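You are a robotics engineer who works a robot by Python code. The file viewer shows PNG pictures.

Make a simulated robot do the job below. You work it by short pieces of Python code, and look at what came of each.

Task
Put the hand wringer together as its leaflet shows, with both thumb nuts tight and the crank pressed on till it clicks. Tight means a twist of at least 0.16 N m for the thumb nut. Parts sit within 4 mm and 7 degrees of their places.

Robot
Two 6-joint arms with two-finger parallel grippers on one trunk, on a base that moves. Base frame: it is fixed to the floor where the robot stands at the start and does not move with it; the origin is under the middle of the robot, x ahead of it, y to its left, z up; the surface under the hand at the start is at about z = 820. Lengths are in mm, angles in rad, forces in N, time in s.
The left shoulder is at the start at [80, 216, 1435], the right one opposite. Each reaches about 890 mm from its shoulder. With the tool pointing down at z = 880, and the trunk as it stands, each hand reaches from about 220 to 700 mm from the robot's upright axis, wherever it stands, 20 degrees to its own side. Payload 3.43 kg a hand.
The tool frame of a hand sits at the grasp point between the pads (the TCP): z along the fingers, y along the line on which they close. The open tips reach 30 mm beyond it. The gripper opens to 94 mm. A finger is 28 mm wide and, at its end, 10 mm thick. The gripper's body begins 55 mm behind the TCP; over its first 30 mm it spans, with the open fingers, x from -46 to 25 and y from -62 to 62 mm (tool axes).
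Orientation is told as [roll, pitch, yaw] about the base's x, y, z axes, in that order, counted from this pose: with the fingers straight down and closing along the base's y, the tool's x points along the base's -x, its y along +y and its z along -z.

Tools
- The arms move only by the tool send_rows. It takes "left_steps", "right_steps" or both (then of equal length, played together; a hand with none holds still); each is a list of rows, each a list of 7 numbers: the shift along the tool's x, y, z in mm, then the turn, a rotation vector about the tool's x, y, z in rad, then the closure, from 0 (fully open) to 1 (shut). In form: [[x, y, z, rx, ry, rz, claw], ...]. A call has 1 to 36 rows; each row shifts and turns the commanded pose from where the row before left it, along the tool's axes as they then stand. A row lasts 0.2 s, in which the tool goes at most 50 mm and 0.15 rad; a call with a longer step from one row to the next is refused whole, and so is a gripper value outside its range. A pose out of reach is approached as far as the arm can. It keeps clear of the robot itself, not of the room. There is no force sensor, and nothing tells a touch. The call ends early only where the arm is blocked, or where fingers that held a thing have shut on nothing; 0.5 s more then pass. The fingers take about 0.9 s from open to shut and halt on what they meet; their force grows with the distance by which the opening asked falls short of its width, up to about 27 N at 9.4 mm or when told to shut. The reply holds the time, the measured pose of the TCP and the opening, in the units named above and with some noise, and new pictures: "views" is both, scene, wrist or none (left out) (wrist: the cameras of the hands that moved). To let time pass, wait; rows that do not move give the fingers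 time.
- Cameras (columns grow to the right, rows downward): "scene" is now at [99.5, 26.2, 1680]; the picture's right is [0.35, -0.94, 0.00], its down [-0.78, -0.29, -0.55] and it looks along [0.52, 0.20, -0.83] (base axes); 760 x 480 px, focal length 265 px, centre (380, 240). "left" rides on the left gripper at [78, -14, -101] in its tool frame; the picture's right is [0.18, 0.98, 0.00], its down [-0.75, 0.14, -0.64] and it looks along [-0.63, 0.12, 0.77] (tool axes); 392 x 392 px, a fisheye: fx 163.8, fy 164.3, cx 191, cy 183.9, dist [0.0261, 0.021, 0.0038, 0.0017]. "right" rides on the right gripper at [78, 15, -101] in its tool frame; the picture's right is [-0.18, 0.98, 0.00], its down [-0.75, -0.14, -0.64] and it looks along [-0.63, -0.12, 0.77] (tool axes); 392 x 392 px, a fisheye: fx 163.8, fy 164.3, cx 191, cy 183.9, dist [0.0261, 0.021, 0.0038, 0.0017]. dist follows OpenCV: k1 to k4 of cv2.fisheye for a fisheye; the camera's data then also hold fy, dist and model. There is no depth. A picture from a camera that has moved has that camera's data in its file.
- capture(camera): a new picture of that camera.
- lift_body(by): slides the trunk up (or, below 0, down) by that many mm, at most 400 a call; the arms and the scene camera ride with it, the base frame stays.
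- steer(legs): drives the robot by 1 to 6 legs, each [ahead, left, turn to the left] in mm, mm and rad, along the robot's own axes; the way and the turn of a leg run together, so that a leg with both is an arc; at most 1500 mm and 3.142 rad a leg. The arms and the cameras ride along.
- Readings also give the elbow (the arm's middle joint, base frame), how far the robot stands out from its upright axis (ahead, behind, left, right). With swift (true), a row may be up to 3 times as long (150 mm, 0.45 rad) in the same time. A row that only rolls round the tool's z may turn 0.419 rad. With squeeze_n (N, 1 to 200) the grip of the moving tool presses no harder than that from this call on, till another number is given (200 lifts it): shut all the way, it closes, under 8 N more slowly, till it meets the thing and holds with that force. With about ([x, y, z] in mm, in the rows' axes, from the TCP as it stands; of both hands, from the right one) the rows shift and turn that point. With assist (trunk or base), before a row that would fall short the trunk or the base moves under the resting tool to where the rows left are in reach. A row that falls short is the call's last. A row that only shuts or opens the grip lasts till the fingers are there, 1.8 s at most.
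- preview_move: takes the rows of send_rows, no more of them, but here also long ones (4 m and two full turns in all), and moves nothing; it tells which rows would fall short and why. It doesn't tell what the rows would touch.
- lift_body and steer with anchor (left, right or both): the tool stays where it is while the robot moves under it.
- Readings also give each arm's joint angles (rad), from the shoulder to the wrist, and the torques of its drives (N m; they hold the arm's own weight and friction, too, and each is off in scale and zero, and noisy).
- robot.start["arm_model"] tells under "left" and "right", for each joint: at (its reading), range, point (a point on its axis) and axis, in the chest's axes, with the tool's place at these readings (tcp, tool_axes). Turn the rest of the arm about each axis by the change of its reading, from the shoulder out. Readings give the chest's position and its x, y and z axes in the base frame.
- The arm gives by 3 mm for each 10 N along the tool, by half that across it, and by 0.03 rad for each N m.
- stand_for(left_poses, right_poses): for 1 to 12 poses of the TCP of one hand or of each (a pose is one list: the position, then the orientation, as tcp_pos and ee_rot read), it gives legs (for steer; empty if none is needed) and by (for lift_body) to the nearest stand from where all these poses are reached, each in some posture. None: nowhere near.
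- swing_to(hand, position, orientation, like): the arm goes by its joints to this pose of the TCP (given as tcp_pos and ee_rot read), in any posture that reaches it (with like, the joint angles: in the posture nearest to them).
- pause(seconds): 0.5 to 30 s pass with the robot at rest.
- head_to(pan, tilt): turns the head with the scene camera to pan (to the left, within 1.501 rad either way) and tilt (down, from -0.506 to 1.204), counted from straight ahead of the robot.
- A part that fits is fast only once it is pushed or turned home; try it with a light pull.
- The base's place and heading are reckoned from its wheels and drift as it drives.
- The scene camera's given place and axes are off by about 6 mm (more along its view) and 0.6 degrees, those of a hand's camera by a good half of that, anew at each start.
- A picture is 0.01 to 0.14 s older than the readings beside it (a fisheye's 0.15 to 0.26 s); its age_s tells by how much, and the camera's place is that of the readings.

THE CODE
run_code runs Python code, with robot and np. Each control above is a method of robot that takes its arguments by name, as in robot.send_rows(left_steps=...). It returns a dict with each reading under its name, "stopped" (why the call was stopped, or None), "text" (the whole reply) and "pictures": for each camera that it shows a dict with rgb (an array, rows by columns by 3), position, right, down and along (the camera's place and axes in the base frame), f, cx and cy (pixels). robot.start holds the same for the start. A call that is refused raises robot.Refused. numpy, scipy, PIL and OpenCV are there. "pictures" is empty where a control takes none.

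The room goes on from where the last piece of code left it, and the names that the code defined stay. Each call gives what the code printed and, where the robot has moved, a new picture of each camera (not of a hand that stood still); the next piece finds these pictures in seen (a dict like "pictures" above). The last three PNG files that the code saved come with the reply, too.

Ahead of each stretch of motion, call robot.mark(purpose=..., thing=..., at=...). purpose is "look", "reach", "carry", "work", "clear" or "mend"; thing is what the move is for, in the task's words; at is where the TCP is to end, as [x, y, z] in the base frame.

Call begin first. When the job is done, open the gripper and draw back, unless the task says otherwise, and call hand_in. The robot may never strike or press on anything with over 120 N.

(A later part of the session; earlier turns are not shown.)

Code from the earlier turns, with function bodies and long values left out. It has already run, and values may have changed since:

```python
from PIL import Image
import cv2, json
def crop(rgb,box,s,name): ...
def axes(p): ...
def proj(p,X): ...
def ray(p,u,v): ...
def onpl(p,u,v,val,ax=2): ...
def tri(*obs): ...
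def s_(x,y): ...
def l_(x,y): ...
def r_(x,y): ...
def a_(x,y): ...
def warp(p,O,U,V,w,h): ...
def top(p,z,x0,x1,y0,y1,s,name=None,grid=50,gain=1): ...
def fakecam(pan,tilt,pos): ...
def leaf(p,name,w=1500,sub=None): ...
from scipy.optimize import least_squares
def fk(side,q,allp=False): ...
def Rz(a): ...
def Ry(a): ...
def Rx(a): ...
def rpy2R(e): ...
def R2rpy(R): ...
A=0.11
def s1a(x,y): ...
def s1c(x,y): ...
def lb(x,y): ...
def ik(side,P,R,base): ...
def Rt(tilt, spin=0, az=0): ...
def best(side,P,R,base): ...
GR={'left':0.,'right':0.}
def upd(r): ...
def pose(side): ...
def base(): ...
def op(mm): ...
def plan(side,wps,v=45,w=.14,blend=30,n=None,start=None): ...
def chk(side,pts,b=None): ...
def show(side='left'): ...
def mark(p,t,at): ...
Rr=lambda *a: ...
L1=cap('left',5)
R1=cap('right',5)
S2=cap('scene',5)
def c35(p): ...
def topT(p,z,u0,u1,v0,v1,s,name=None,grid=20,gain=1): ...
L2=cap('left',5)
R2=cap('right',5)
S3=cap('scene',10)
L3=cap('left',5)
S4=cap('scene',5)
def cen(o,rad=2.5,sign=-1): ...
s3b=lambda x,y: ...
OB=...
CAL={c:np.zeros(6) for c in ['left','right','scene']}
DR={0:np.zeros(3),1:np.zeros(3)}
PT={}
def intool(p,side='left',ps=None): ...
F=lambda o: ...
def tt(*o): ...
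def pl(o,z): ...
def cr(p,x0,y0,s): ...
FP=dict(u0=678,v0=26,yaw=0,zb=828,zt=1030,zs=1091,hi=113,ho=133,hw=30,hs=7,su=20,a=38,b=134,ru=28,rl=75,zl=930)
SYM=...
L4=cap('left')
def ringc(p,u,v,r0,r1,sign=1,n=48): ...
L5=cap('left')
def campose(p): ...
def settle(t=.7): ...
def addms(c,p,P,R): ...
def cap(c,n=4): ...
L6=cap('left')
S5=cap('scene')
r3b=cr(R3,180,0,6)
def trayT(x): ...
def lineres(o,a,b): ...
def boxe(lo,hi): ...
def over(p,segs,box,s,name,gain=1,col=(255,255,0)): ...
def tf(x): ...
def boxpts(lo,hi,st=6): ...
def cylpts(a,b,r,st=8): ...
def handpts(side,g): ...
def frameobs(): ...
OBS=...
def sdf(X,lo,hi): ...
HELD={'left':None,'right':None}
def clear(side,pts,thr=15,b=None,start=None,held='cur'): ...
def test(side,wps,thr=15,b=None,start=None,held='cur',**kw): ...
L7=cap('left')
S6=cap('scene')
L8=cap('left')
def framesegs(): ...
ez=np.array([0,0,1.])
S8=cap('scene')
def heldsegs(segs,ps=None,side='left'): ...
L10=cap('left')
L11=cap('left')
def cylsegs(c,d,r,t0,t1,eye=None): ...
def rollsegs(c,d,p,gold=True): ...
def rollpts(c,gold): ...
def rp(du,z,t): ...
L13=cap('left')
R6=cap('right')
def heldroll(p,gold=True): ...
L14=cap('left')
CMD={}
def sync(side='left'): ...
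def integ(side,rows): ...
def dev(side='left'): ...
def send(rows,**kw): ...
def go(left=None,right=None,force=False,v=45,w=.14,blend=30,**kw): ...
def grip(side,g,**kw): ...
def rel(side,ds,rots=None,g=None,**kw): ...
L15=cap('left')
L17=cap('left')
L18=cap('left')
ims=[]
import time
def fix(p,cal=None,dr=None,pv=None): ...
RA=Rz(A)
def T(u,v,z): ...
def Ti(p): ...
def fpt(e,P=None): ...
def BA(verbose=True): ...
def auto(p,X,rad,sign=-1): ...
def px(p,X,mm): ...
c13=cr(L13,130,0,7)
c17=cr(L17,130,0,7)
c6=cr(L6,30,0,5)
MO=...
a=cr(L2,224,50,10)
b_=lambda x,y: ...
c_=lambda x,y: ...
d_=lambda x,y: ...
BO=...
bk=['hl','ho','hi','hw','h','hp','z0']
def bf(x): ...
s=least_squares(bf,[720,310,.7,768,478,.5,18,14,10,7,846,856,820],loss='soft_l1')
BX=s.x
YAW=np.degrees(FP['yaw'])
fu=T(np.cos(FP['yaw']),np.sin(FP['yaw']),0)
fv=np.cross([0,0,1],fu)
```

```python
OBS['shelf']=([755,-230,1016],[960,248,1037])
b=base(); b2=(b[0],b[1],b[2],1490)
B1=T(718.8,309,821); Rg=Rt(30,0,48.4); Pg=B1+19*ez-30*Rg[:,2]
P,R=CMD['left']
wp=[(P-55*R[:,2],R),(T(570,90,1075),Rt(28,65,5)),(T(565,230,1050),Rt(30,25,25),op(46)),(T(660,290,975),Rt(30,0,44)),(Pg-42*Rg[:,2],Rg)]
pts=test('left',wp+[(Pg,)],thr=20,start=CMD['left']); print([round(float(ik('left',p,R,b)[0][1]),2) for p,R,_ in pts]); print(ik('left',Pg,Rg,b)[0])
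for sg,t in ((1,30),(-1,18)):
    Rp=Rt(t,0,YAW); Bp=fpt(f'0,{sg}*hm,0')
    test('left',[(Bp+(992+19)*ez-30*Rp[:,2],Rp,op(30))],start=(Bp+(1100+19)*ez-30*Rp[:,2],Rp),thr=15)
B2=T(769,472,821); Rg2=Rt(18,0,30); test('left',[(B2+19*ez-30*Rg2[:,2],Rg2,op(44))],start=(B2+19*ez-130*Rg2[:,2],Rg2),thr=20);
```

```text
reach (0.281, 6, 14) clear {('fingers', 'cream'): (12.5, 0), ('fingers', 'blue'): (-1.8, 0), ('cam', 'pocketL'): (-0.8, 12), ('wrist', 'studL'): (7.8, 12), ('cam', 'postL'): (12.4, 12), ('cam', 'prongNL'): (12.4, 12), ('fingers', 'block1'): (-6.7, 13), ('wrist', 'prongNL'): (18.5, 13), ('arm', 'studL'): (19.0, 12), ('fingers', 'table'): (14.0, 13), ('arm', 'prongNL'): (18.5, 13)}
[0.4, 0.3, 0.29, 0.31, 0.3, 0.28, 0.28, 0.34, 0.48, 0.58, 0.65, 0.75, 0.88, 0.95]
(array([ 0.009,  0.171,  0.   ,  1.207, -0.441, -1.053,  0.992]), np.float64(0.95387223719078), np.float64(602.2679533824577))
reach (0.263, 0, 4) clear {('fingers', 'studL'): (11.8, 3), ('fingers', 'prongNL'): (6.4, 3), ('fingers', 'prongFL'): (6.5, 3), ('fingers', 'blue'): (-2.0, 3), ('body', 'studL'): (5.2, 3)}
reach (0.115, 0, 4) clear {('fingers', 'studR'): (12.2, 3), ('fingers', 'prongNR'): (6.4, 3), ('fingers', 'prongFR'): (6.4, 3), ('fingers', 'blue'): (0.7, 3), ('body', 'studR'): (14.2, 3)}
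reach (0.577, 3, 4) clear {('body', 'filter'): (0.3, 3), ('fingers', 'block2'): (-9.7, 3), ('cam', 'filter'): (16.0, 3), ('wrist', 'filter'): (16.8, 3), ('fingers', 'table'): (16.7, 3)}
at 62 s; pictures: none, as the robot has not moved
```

```python
Rg=Rt(19,0,48.4); Pg=B1+19*ez-30*Rg[:,2]
wp=[(P-55*R[:,2],R),(T(570,90,1070),Rt(28,65,5)),(T(560,240,1050),Rt(26,25,22),op(46)),(T(665,305,985),Rt(20,0,42)),(Pg+42*ez,Rg)]
pts=test('left',wp+[(Pg,)],thr=20,start=CMD['left'])
Rp=Rt(19,0,YAW); Bp=fpt('0,hm,0'); test('left',[(Bp+(992+19)*ez-30*Rp[:,2],Rp,op(30))],start=(Bp+(1050+19)*ez-30*Rp[:,2],Rp),thr=15)
cl=clear('left',pts,20,None,CMD['left'])
if all(v[0]>5 for k,v in cl.items() if k[0]!='fingers'):
    mark('reach','bearing block',Pg); go(left=wp,v=40); settle(); L19=cap('left'); S15=cap('scene'); R11=cap('right')
    BD=dict(hl=17.1,ho=15.1,hi=10.8,hw=6.9,h=29.5,hp=42)
    def blocksegs(O,R):
        d=BD; s=boxe([-d['hl'],-d['ho'],0],[d['hl'],-d['hi'],d['h']])+boxe([-d['hl'],d['hi'],0],[d['hl'],d['ho'],d['h']])+boxe([-d['hw'],-d['hi'],0],[d['hw'],d['hi'],d['h']])
        return [np.array(x)@R.T+O for x in s]+cylsegs(O,R[:,2],5,d['h'],d['hp'])
    over(L19,blocksegs(B1,Rz(A+.845)),(130,60,260,190),9,'a.png',1.2)
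```

```text
reach (0.273, 6, 15) clear {('fingers', 'cream'): (12.3, 0), ('fingers', 'blue'): (-1.8, 0), ('body', 'shelf'): (8.1, 13), ('cam', 'pocketL'): (12.3, 13), ('fingers', 'block1'): (-6.7, 14), ('cam', 'prongNL'): (16.5, 14), ('fingers', 'table'): (16.4, 14)}
reach (0.19, 0, 3) clear {('fingers', 'prongNL'): (6.4, 2), ('fingers', 'prongFL'): (6.4, 2), ('fingers', 'blue'): (0.4, 2), ('body', 'studL'): (2.5, 2), ('fingers', 'studL'): (11.8, 2)}
dev [2.8 2.3 0.1] [-0.003 -0.001  0.   ] rows 15 left T [715.1 304.  910.5] z [ 0.217  0.241 -0.946] y [-0.748  0.664 -0.003] open 45.3 q [0.086, 0.22, 0.0, 1.344, -0.23, -1.323, 0.787] tq [0.71, 12.93, -0.49, 8.56, -0.08, 0.33, 0.01] chest [157.1, 19.1, 1490.9] t 65.9 stopped None
at 67 s; pictures: scene, left, a.png
```

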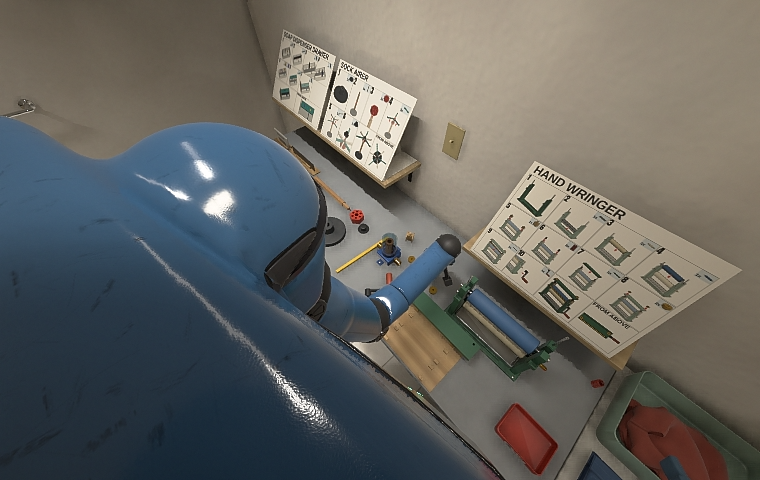

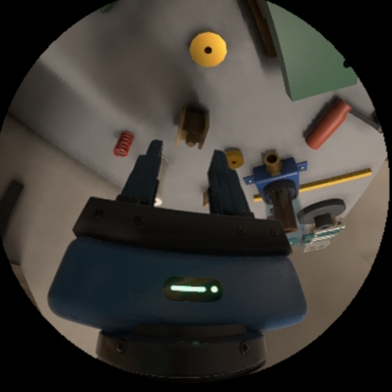

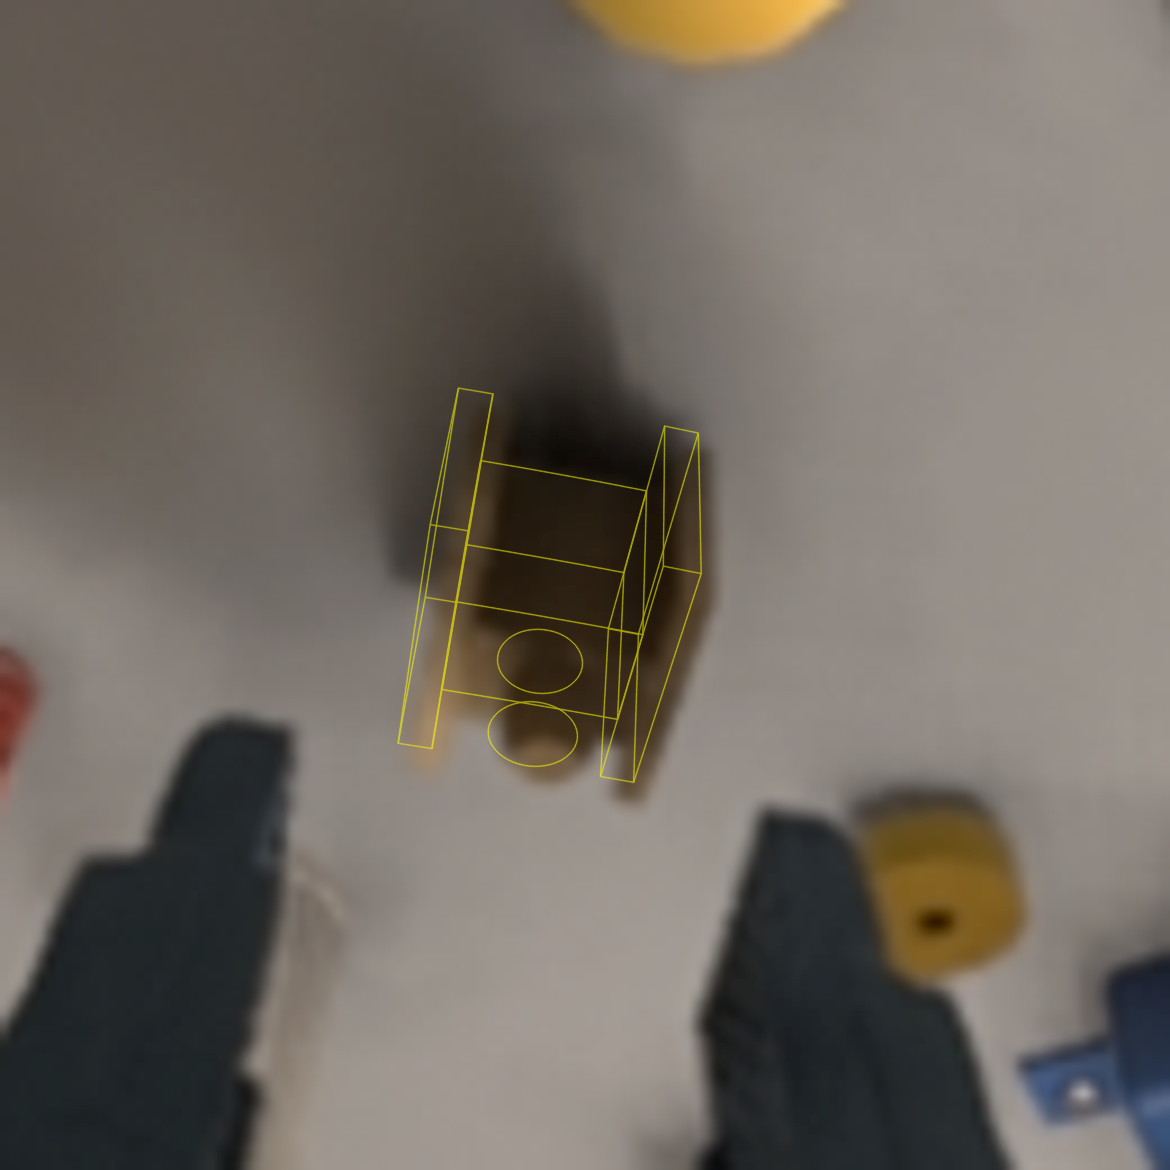

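```python
e=cr(L19,130,60,9)
OB['nut1'].append(cen((L19,208,50),6.5)); OB['nut2'].append(cen(e(935,922),2.5)); OB['peg1']+= [e(548,758),cr(L11,62,160,10)(1140-960,315)]; OB['scrF'].append(cen(e(1082,1092),2.5,1)); OB['scrN'].append(auto(L19,PT['scrN'],2.5,1))
OB['scrN'].append(auto(S5,PT['scrN'],2,1))
BA()
BO+=[(0,e(548,758),'0,0,hp'),(0,e(412,766),'hl,-ho,h'),(0,e(646,802),'hl,ho,h'),(0,e(474,402),'-hl,-ho,z0'),(0,e(712,448),'-hl,ho,z0'),(0,e(718,595),'hl,ho,z0'),(0,e(473,626),'-hw,-hi,h')]
s=least_squares(bf,BX,loss='soft_l1'); print(s.x,np.abs(s.fun).max(),s.fun.std()); BX=s.x
print(L3['pv'],L2['pv'],L19['pv'],Ti(L19['pose'][0]),Ti(pose('left')[0]))
```

```text
nut1 [665.6 246.4 835.8] [0.5 0.7 1.2] [0.1 0.2 0.1 0.3 0.1 0.1 0.  0.2 0.1 0.  0. ]
nut2 [699.7 392.1 836.8] [0.6 0.7 1.1] [0.1 0.2 0.2 0.2 0.  0.  0.1 0.2 0.3]
holeL [569.9 279.  870.4] [0.5 0.8 1.2] [0.1 0.3 0.3 0.1 0.1 0.3 0.4 0.4 0.5 0.5]
holeR [608.8  29.9 870.2] [0.4 0.7 1.1] [0.4 0.2 0.  0.1 0.2 0.1 0.3 0.4 0.1 0.1 0.1 0.2 0.1 0.1 0.1]
cart [807.1 352.5 892.4] [0.5 0.7 1.2] [0.4 0.2 0.1 0.  0.1 0.1 0.  0.1 0.1]
scrF [694.2 468.6 825.9] [0.7 1.  1.4] [0.6 0.2 0.1 0.3]
scrN [597.4 469.4 824. ] [0.7 1.  1.4] [0.2 0.2 0.6 0.3 0.2]
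spr1 [811.2 288.1 854.1] [0.6 0.8 1.5] [0.5 0.2 0.2]
peg1 [719.  310.1 865.7] [0.5 0.8 1.1] [0.2 0.5 0.4 0.3 0.1]
core [646.5 470.6 922.7] [0.8 1.7 2.4] [0.2 0.1]
shelf [ 759.5  246.6 1033.2] [2.7 1.1 3. ] [0.1 0.1 0.1]
model res [0.3 0.4 0.4 0.3 0.4 0.1 0.3 0.5 0.3 0.5 0.2 0.3 0.3 0.2 0.2 0.3 0.6 0.1 0.3 0.3 0.3 0.2 0.  0.1 1.2 0.7 0.8 0.4 0.3 0.5 0.3 0.2 0.3 0.6 0.3 0.5 0.8
 0.1 0.4 0.2 0.3 0.2 1.  0.3 0.5 0.6 0.4 0.4 0.2 0.4 0.6 0.1 0.3 0.1 0.1 0.2 0.3 0.1 0.2 0.5 0.1 0.5 0.7 0.3 0.1 0.3 0.1 0.1 0.4] sym [-0.438 -0.385  0.071  0.318  0.11 ] cost 69.2 time 3
{'left': [3.176, 2.122, -0.6079, 0.0033, 0.007, 0.0018], 'right': [-1.5872, 0.512, 0.4145, -0.0003, -0.0007, -0.0031], 'scene': [5.0265, 1.4593, 3.1662, 0.0015, 0.001, -0.002]} [0.25  0.801 0.964 0.002 0.001 0.001 1.242 1.245 1.449 0.003 0.003 0.002] {0: [-0.6915, 0.1731, -0.003], 1: [0.0, 0.0, 0.0]}
{'u0': 675.7, 'v0': 25.8, 'yaw': 0.0082, 'zb': 830.0, 'zt': 1022.4, 'zs': 1090.5, 'hi': 116.7, 'ho': 133.6, 'hw': 29.7, 'hs': 9.9, 'su': 19.1, 'a': 39.0, 'b': 134.4, 'ru': 29.4, 'rl': 79.3, 'zl': 927.0}
[717.62  309.216   0.85  768.035 472.491   0.522  16.619  14.58   10.456   6.819 856.023 868.004 826.139] 7.121286979275396 1.076971957880591
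[ 0.83   2.69  -4.051  0.002  0.001  0.002] [-0.604 -0.997  0.412 -0.002  0.002 -0.001] [-1.101 -0.11   0.241 -0.    -0.001  0.   ] [714.018 302.96  911.36 ] [714.977 303.847 910.4  ]
at 67 s; pictures: none, as the robot has not moved
```

```python
YAW=np.degrees(FP['yaw']); fu=T(np.cos(FP['yaw']),np.sin(FP['yaw']),0); fv=np.cross([0,0,1],fu); OBS.update(frameobs())
CMD['left']=(CMD['left'][0]+T(1.2,1.6,.2),CMD['left'][1])
B1=T(718,309.4,822); Rg=Rt(19,0,48.7); Pg=B1+22.5*ez-30*Rg[:,2]
go(left=[(Pg,Rg)],v=20); grip('left',1); L20=cap('left')
BD.update(hl=16.8,ho=14.7,hi=10.5,hw=6.9,h=33,hp=44.5)
over(L20,blocksegs(B1,Rz(A+.85)),(140,90,240,190),11,'a.png',1.4)
P,R=L20['pose']; bh=(R.T@(B1-P),R.T@Rz(A+.85)); print(bh)
HELD['left']=np.vstack([boxpts([-16.8,-14.7,0],[16.8,-10.5,33],3),boxpts([-16.8,10.5,0],[16.8,14.7,33],3),boxpts([-6.9,-10.5,0],[6.9,10.5,44],3)])@bh[1].T+bh[0]; OBS.pop('block1')
Rp=Rt(19,0,YAW); Bp=fpt('0,hm,0'); bp=lambda du,dv,z:(Bp+du*fu+dv*fv+z*ez-Rp@(bh[0]*[1,0,1]),Rp)
wp=[(T(700,310,935),Rg),(T(665,290,1030),Rt(21,0,25)),bp(8,60,1040),bp(8,0,1040)]
test('left',wp,start=CMD['left'],thr=15,v=35,blend=25);
```

```text
dev [-0.7  0.3  0.5] [-0.001 -0.002  0.001] rows 3 left T [710.9 302.4 873.4] z [ 0.216  0.244 -0.945] y [-0.752  0.659 -0.002] open 45.3 q [0.08, 0.236, 0.0, 1.201, -0.244, -1.203, 0.833] tq [0.35, 14.33, -0.84, 7.99, -0.12, 0.28, 0.11] chest [157.4, 19.1, 1490.9] t 67.7 stopped None
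dev [-0.4  0.4  1. ] [-0.    -0.001  0.003] rows 1 left T [711.2 302.5 873.9] z [ 0.215  0.245 -0.945] y [-0.753  0.658 -0.001] open 28.5 q [0.08, 0.237, 0.0, 1.199, -0.244, -1.203, 0.833] tq [0.29, 12.95, -0.59, 7.88, -0.12, 0.11, 0.09] chest [156.9, 18.9, 1490.9] t 68.7 stopped None
(array([ 7.418,  0.468, 52.283]), array([[-0.946, -0.003, -0.325],
       [-0.002,  1.   , -0.002],
       [ 0.325, -0.001, -0.946]]))
reach (0.168, 9, 11) clear {('cam', 'pocketL'): (12.4, 0), ('load', 'table'): (6.1, 0), ('body', 'shelf'): (11.8, 1), ('fingers', 'studL'): (0.8, 9), ('load', 'studL'): (7.3, 10)}
at 69 s; pictures: scene, left, a.png
```

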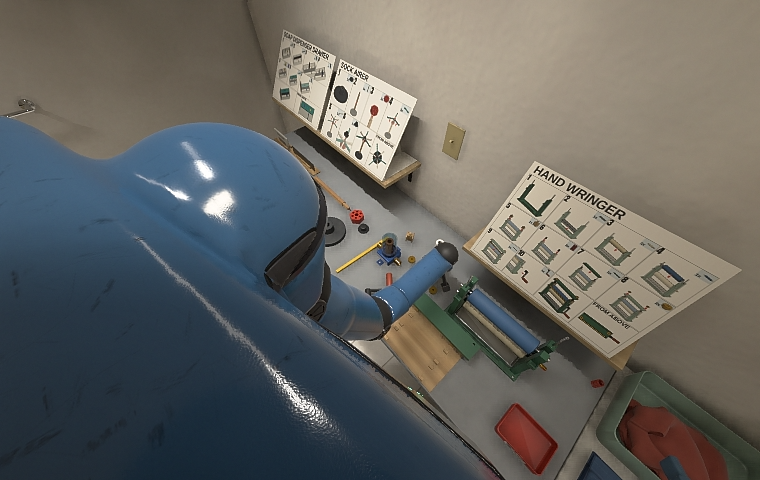

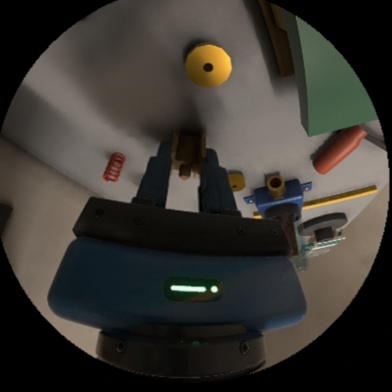

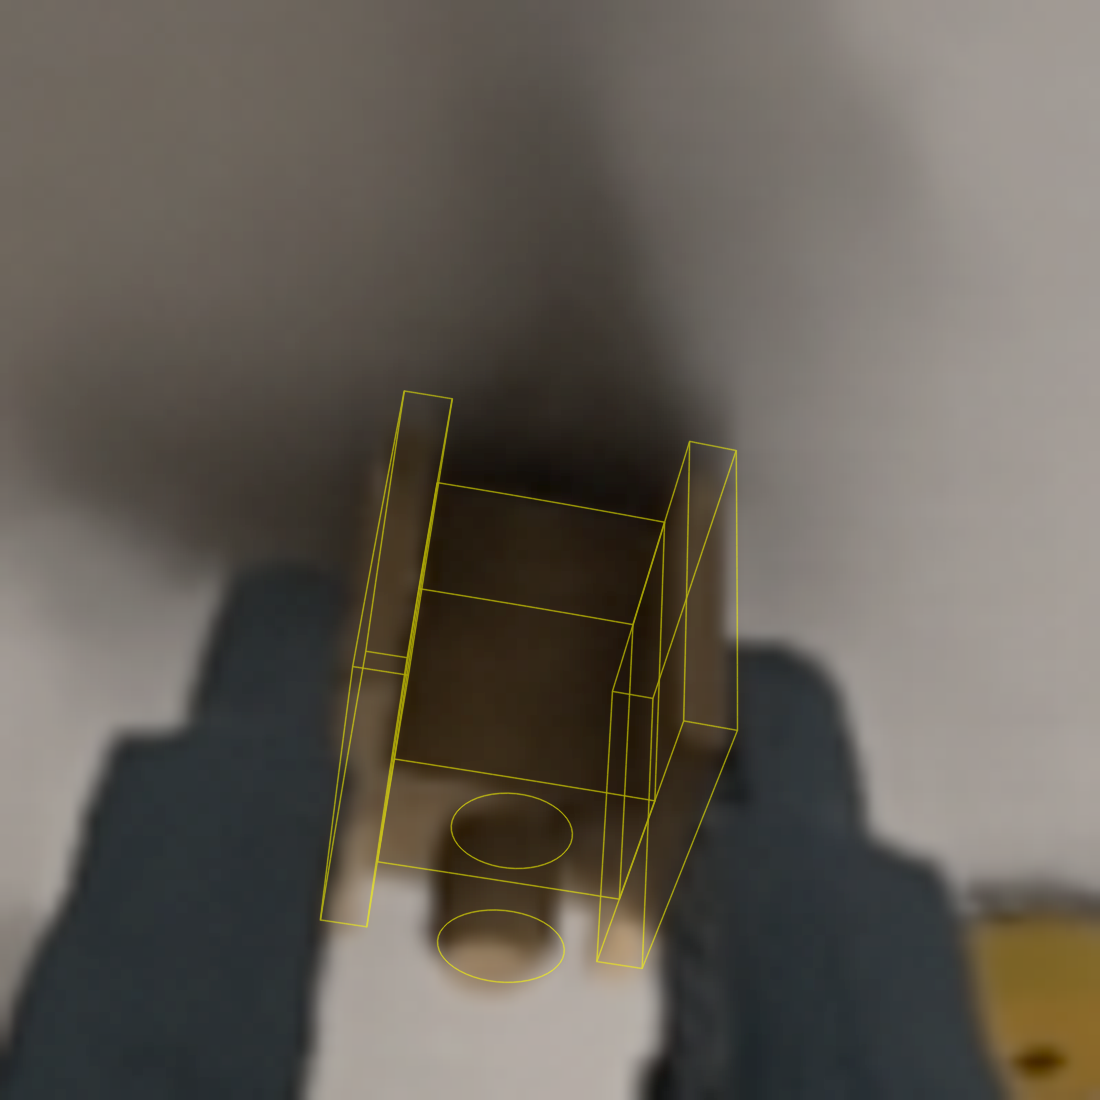

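```python
wp=[(T(695,310,935),Rg),(T(660,290,1035),Rt(21,0,25)),bp(9,55,1066),bp(9,0,1066),bp(0,0,1032)]
pts=test('left',wp,start=CMD['left'],thr=15,v=35,blend=12); cl=clear('left',pts,20,None,CMD['left'])
if all(v[0]>4.5 for k,v in cl.items()):
    mark('carry','bearing block',bp(0,0,990)[0]); go(left=wp,v=35,blend=12); settle(); L21=cap('left'); R12=cap('right'); S16=cap('scene')
    def hb(ps): return blocksegs(ps[0]+ps[1]@(bh[0]*[1,0,1]),ps[1]@bh[1])
    over(L21,hb(L21['pose'])+framesegs(),(135,70,255,230),8,'a.png',1.4); over(L21,[],(135,70,255,230),8,'b.png',1.4)
    over(R12,hb(L21['pose'])+framesegs(),(290,70,345,125),18,'c.png',1.3)
```

```text
reach (0.088, 9, 12) clear {('cam', 'pocketL'): (12.4, 0), ('load', 'table'): (6.1, 0), ('body', 'shelf'): (13.4, 1), ('fingers', 'studL'): (5.4, 10), ('load', 'studL'): (5.7, 10), ('load', 'prongNL'): (9.8, 11), ('load', 'prongFL'): (9.7, 11)}
dev [-1.1  0.4 -0.7] [-0.     0.001 -0.002] rows 12 left T [ 663.6  151.3 1083.1] z [ 0.325  0.002 -0.946] y [-0.006  1.     0.   ] open 28.5 q [-0.182, 0.117, 0.0, 2.033, -0.063, -1.826, 0.161] tq [0.41, 11.62, -0.4, 7.56, 0.01, 0.19, 0.06] chest [157.3, 19.0, 1490.9] t 71.7 stopped None
at 72 s; pictures: scene, left, a.png, b.png, c.png
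```

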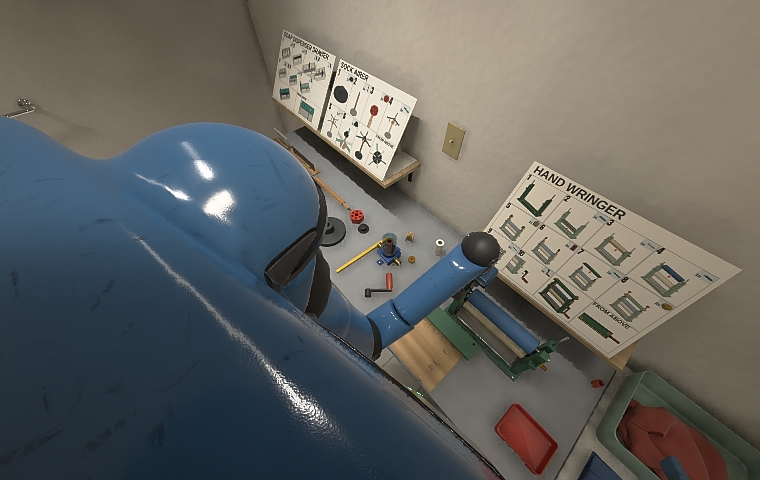

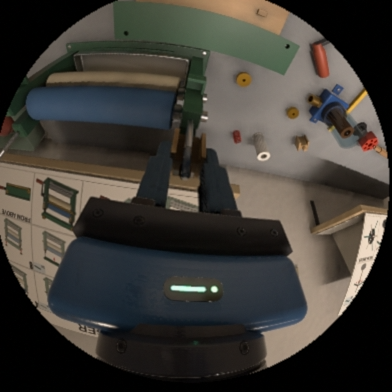

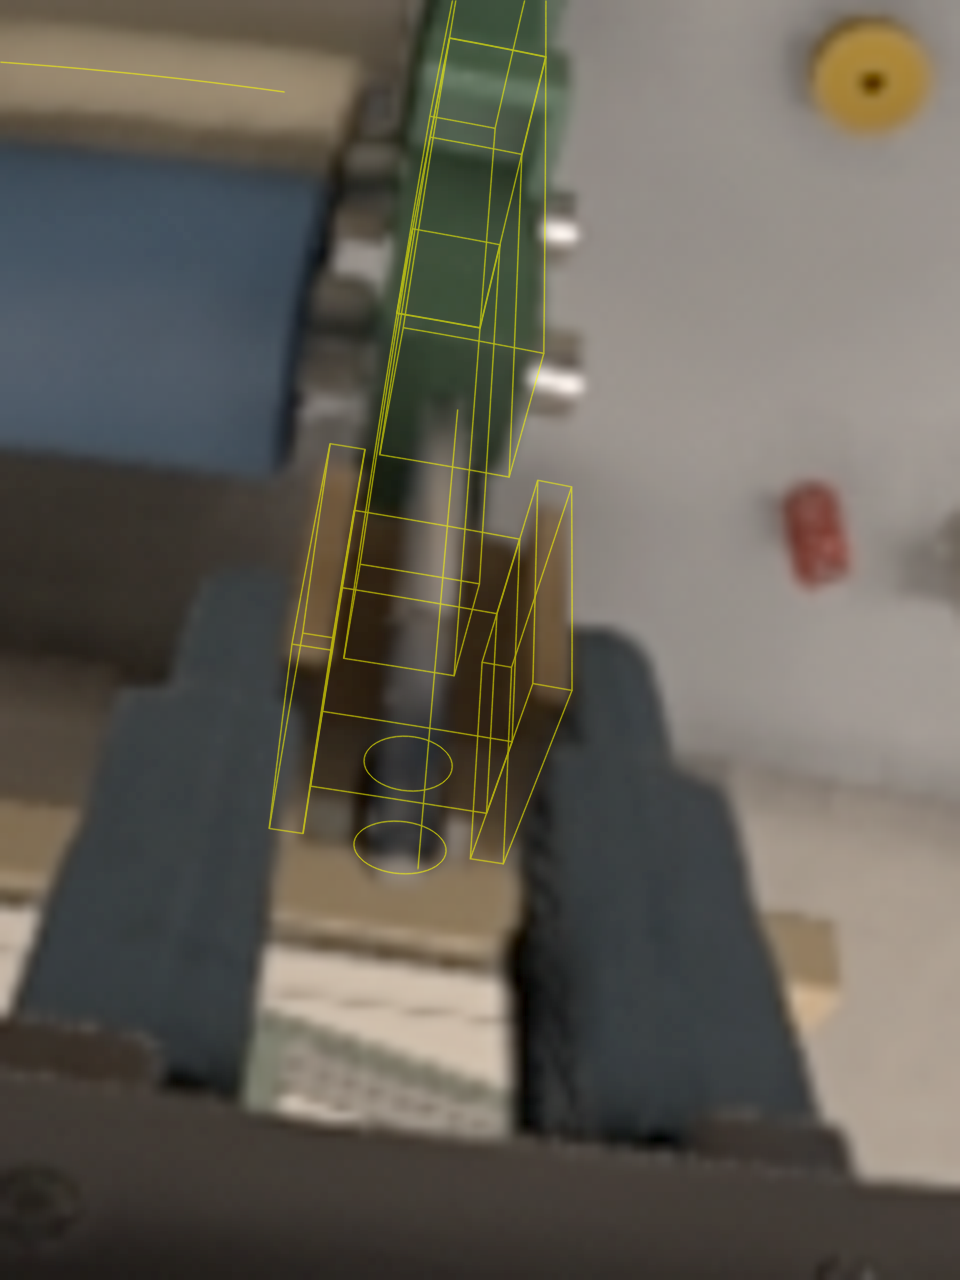

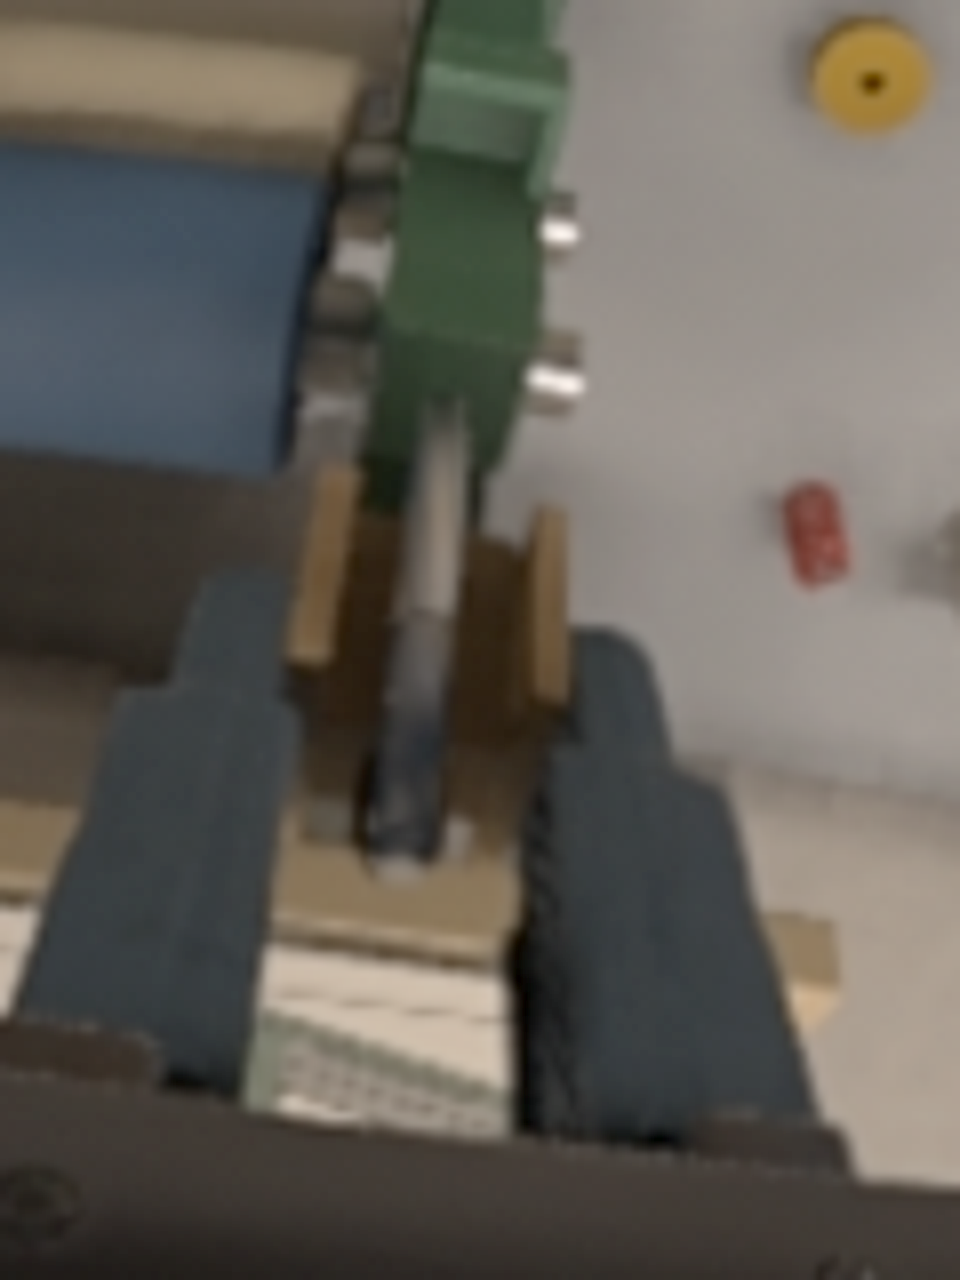

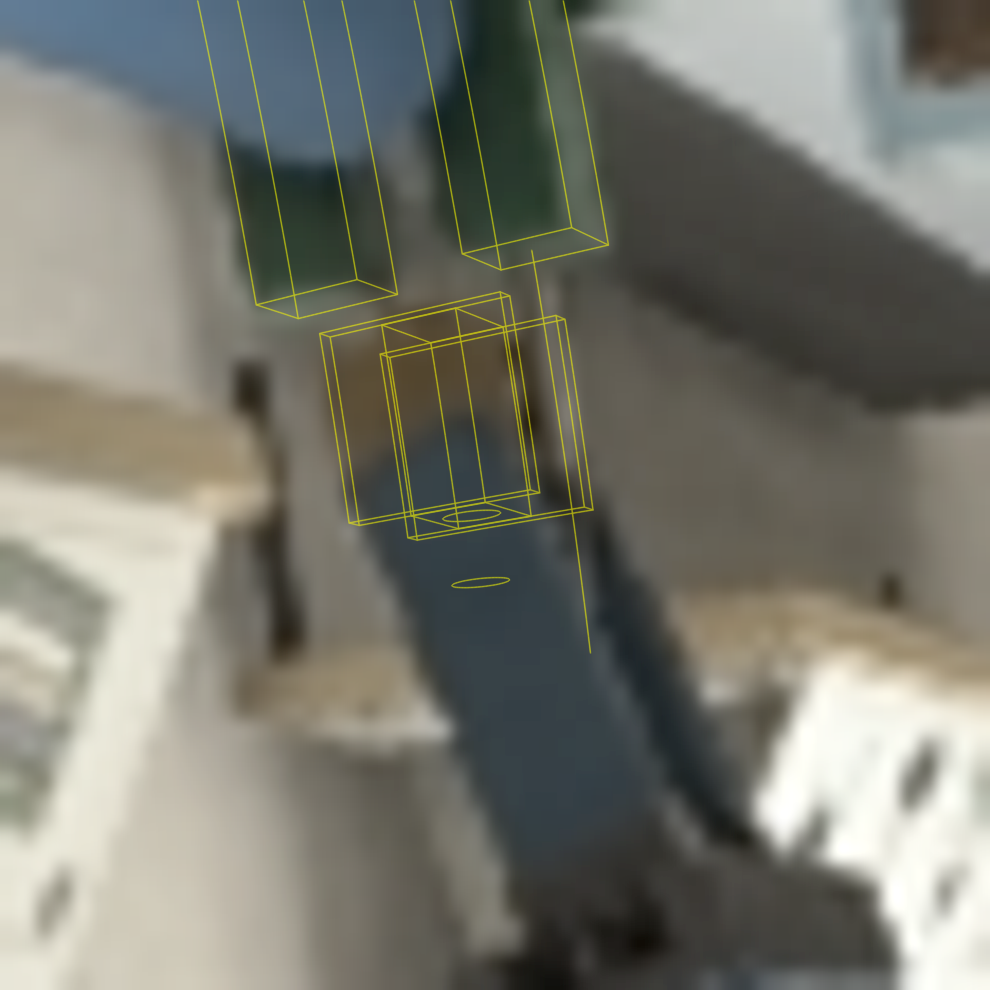

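```python
g=cr(L21,135,70,8)
MO+=[(g(398,870),'-su,hm,zs'),(g(446,408),'-su,hm,zt'),(g(532,350),'-hw,ho,zt'),(g(387,327),'-hw,hi,zt'),(g(498,470),'-hs,ho,zt')]
OB['nut1'].append(cen(g(871,83),2.5)); OB['nut2'].append(auto(L21,PT['nut2'],2.3)); OB['holeL'].append(auto(L21,PT['holeL'],4)); OB['holeR'].append(auto(L21,PT['holeR'],4)); OB['cart'].append(auto(L21,PT['cart'],4.5))
BA(False); print(L21['pv'])
def vpose(p):
    # tool pose implied by the adjusted view
    q=fix(p); q0=intool(fix(dict(p,pv=np.zeros(6),ep=1))); M=axes(q); R=M@axes(q0).T; return q['position']-R@q0['position'],R
P,R=vpose(L21); print(Ti(P),Ti(CMD['left'][0]))
q=intool(dict(L21,pv=np.zeros(6))); h20=cr(L20,140,90,11)
ob=[(g(325,463),(-1,-1,0)),(g(566,510),(-1,1,0)),(g(288,660),(-1,-1,1)),(g(568,704),(-1,1,1)),(h20(322,935),(1,-1,1)),(h20(640,985),(1,1,1))]
def f(x): return np.r_[np.concatenate([proj(q,bh[0]+bh[1]@(x[:3]+np.array(c)*[16.8,14.6,x[3]]))-o[1:] for o,c in ob]),x[0]/3,(x[2]-1)/4]
s=least_squares(f,[0,0,0,32]); print(s.x,s.fun.round(1))
Bn=P+R@(bh[0]+bh[1]@s.x[:3]); print(Ti(Bn-fpt('0,hm,0')))
```

```text
model res [0.3 0.4 0.4 0.3 0.4 0.  0.4 0.5 0.3 0.6 0.2 0.4 0.2 0.1 0.2 0.2 0.6 0.1 0.4 0.3 0.2 0.3 0.1 0.1 1.2 0.7 0.7 0.4 0.3 0.5 0.3 0.2 0.3 0.7 0.4 0.6 0.8
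 0.  0.4 0.2 0.3 0.1 1.2 0.8 0.5 0.7 0.5 0.5 0.3 0.5 0.6 0.2 0.3 0.1 0.2 0.1 0.3 0.2 0.2 0.5 0.2 0.5 0.6 0.4 0.1 0.2 0.1 0.2 0.2 0.4 0.  0.  0.6 0.4] sym [-0.396 -0.342  0.172  0.425  0.209] cost 78.4 time 4
{'left': [3.2931, 1.737, -0.7579, 0.0022, 0.0069, 0.0019], 'right': [-1.5382, 0.6358, 0.3927, 0.0002, -0.0009, -0.0032], 'scene': [7.1417, 1.0516, 3.6055, 0.0008, -0.001, -0.0014]} [0.245 0.723 0.846 0.001 0.001 0.001 1.215 1.236 1.446 0.003 0.003 0.002] {0: [-0.7363, -0.0052, -0.0024], 1: [0.0, 0.0, 0.0]}
{'u0': 675.6, 'v0': 25.1, 'yaw': 0.0088, 'zb': 830.1, 'zt': 1022.5, 'zs': 1090.7, 'hi': 116.2, 'ho': 133.1, 'hw': 29.6, 'hs': 9.9, 'su': 18.8, 'a': 39.0, 'b': 134.0, 'ru': 29.3, 'rl': 79.0, 'zl': 927.1}
[ 0.28   0.154  0.266 -0.001 -0.    -0.   ]
[ 664.192  151.12  1083.484] [ 664.711  150.829 1083.85 ]
[ 0.94  -0.376  2.439 31.422] [ 0.3  0.2  0.4 -0.3  0.4 -0.1  0.1  0.1 -0.7  0.1 -0.6 -0.1  0.3  0.4]
[   0.588    1.48  1034.06 ]
at 72 s; pictures: none, as the robot has not moved
```

```python
rel('left',[-.5*fu-1.3*fv-3*ez,-5*ez,-6*ez,-6*ez])
d,w=dev()
if d[2]<1.5 and np.linalg.norm(w)<.012: rel('left',[-8*ez,-8*ez,-6.5*ez])
L22=cap('left'); R13=cap('right'); over(L22,[],(120,70,270,230),7,'a.png',1.4); over(R13,[],(290,60,345,115),18,'c.png',1.3)
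```

```text
dev [-0.6 -0.1 -0. ] [-0.     0.001 -0.002] rows 4 left T [ 663.6  149.5 1063.8] z [ 0.325  0.002 -0.946] y [-0.006  1.     0.   ] open 28.5 q [-0.185, 0.096, 0.0, 1.993, -0.063, -1.765, 0.168] tq [0.58, 10.38, -0.44, 8.21, 0.0, 0.44, 0.1] chest [157.0, 19.1, 1490.9] t 73.5 stopped None
dev [-2.2 -0.3  1.7] [-0.001 -0.    -0.003] rows 3 left T [ 662.   149.2 1043. ] z [ 0.326  0.001 -0.945] y [-0.006  1.    -0.001] open 28.5 q [-0.185, 0.073, 0.0, 1.95, -0.063, -1.695, 0.171] tq [0.3, 8.78, -0.85, 7.05, 0.32, 0.07, 0.09] chest [155.8, 18.1, 1489.6] t 74.5 stopped None
at 75 s; pictures: scene, left, a.png, c.png
```

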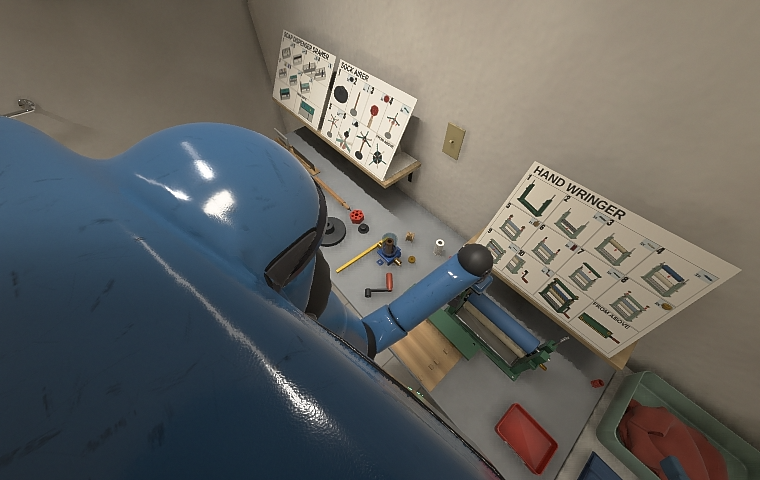

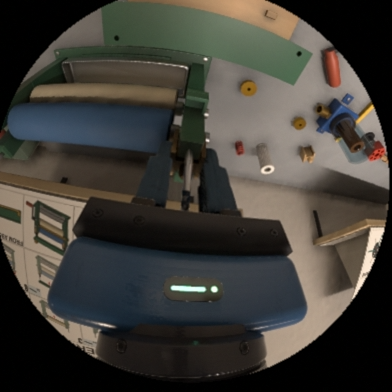

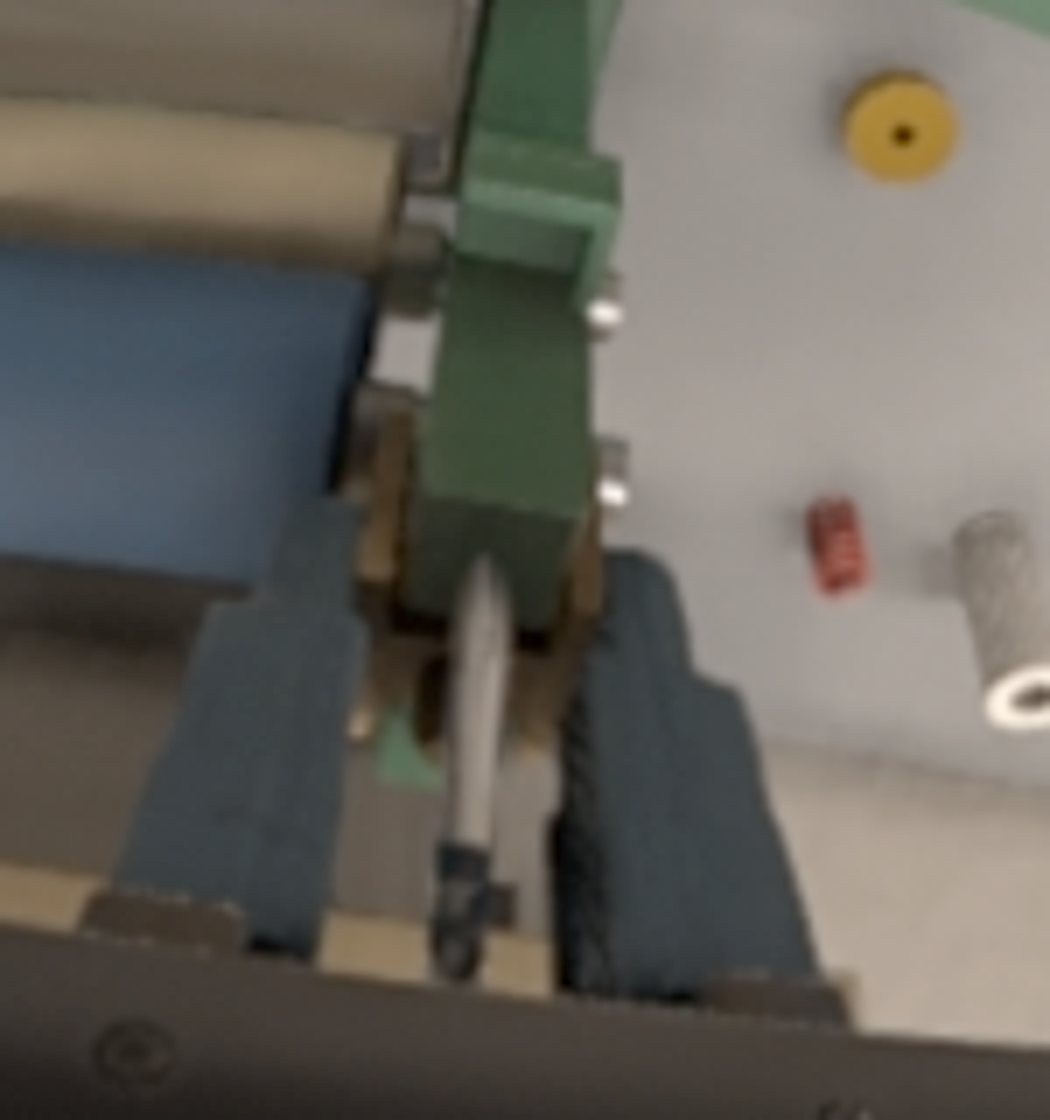

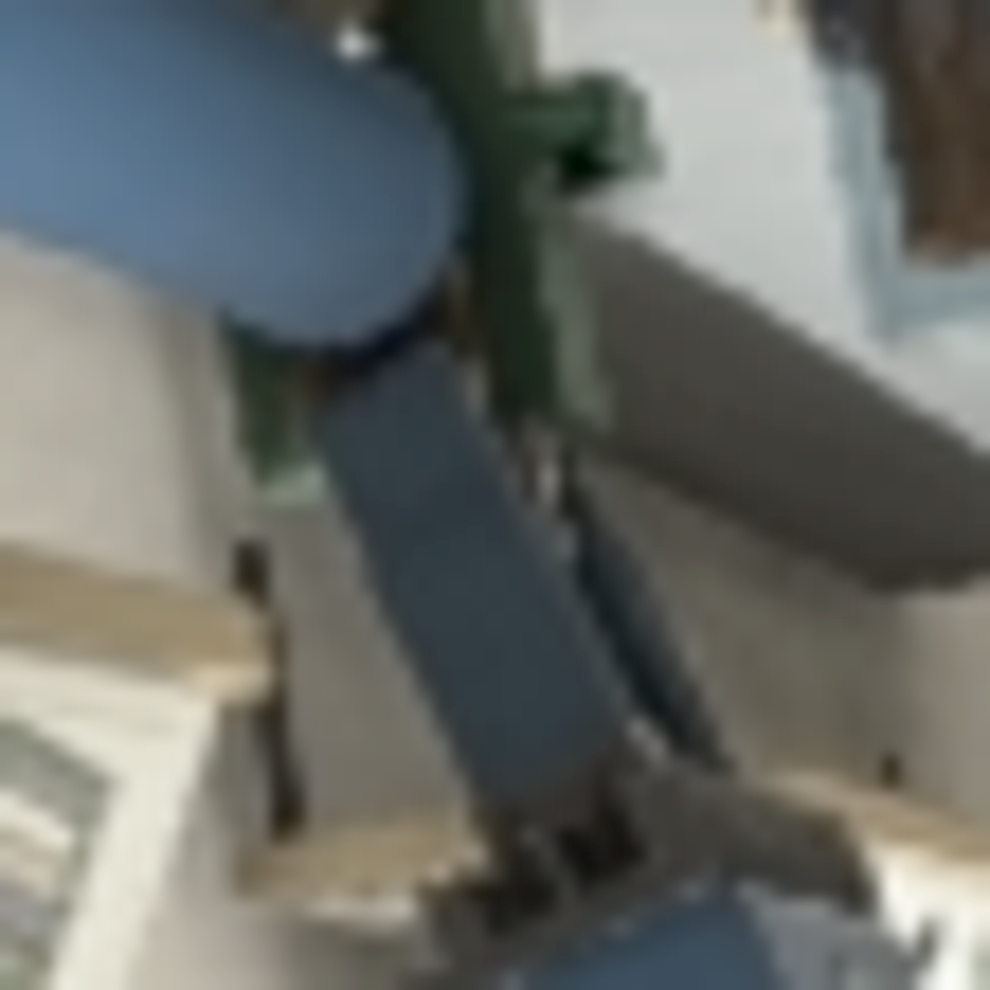

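```python
_sdf=sdf
def sdf(X,lo,hi):
    if len(hi)==2:  # cylinder: lo=(u,v,z0), hi=(r,z1)
        q=np.stack([np.hypot(X[:,0]-lo[0],X[:,1]-lo[1])-hi[0],np.maximum(lo[2]-X[:,2],X[:,2]-hi[1])],1); return np.linalg.norm(np.maximum(q,0),axis=-1)+np.minimum(q.max(-1),0)
    return _sdf(X,lo,hi)
YAW=np.degrees(FP['yaw']); fu=T(np.cos(FP['yaw']),np.sin(FP['yaw']),0); fv=np.cross([0,0,1],fu); OBS.update(frameobs())
OBS['filter']=([646.5,470,819],[31,950]); OBS['cart']=([807,352.5,819],[17,893]); OBS['table']=([410,-310,700],[960,1500,822])
B2=T(768.5,472.5,823); Rg=Rt(17,0,30); Pg=B2+22.5*ez-30*Rg[:,2]; P,R=CMD['left']
wp=[(P+95*ez,R),(T(675,230,1130),R),(T(730,400,1040),Rg,op(45)),(Pg+90*ez,Rg),(Pg+40*ez,Rg)]
GR['left']=op(38); pts=test('left',wp+[(Pg,)],start=CMD['left'],thr=20,held=None,blend=20); GR['left']=1; print(ik('left',Pg,Rg,base())[0])
Rp=Rt(17,0,YAW); Bp=fpt('0,-hm,0'); test('left',[(Bp+(992+22)*ez-30*Rp[:,2],Rp,op(30))],start=(Bp+(1050+22)*ez-30*Rp[:,2],Rp),thr=15,held=None);
```

```text
reach (0.025, 2, 14) clear {('body', 'studL'): (9.9, 0), ('fingers', 'prongNL'): (10.3, 0), ('fingers', 'prongFL'): (10.6, 0), ('fingers', 'studL'): (7.5, 2), ('fingers', 'blue'): (7.9, 0), ('fingers', 'block2'): (-8.4, 13), ('body', 'filter'): (12.2, 13), ('fingers', 'table'): (19.4, 13)}
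(array([ 0.438,  0.601,  0.   ,  0.626, -0.031, -0.932,  0.1  ]), np.float64(0.5915160659032912), np.float64(669.7496096301807))
reach (0.216, 0, 3) clear {('fingers', 'studR'): (2.4, 0), ('fingers', 'prongNR'): (3.3, 1), ('fingers', 'prongFR'): (6.5, 2), ('fingers', 'blue'): (3.9, 2)}
at 75 s; pictures: none, as the robot has not moved
```

```python
mark('clear','bearing block',P+95*ez); grip('left',op(38)); HELD['left']=None
L23=cap('left')
wp=[(P+40*ez,R),(P+97*ez,Rt(24,0,0)),(T(675,230,1128),Rt(24,0,8)),(T(730,400,1040),Rg,op(45)),(Pg+90*ez,Rg),(Pg+40*ez,Rg)]
mark('reach','second bearing block',Pg); go(left=wp,blend=20,v=42); settle(); L24=cap('left'); S17=cap('scene'); R14=cap('right')
BD.update(h=31,hp=42.5); B2=T(768.3,472.5,824.5)
over(L24,blocksegs(B2,Rz(A+.522)),(140,80,250,180),10,'a.png',1.3)
sg=blocksegs(fpt('0,hm,0')+990*ez,Rz(A+FP['yaw']))
over(L23,sg,(140,100,240,200),10,'b.png',1.4); over(S17,sg,(445,265,490,310),22,'c.png',1.2)
```

```text
dev [-0.2 -0.4 -0.2] [-0.001 -0.    -0.003] rows 1 left T [ 664.   149.1 1041.1] z [ 0.326  0.001 -0.945] y [-0.006  1.    -0.001] open 37.5 q [-0.187, 0.07, 0.0, 1.948, -0.063, -1.691, 0.175] tq [0.73, 11.02, -0.79, 7.89, 0.05, 0.23, -0.01] chest [156.6, 17.1, 1489.0] t 75.4 stopped None
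dev [ 0.1  0.1 -1.4] [-0.002 -0.002  0.001] rows 14 left T [761.  468.2 912.8] z [ 0.255  0.144 -0.956] y [-0.5    0.866 -0.003] open 43.3 q [0.44, 0.52, 0.0, 0.901, -0.021, -1.124, 0.087] tq [0.16, 18.2, -0.67, 8.03, 0.08, 0.2, 0.09] chest [156.3, 17.2, 1489.0] t 78.8 stopped None
at 80 s; pictures: scene, left, a.png, b.png, c.png
```

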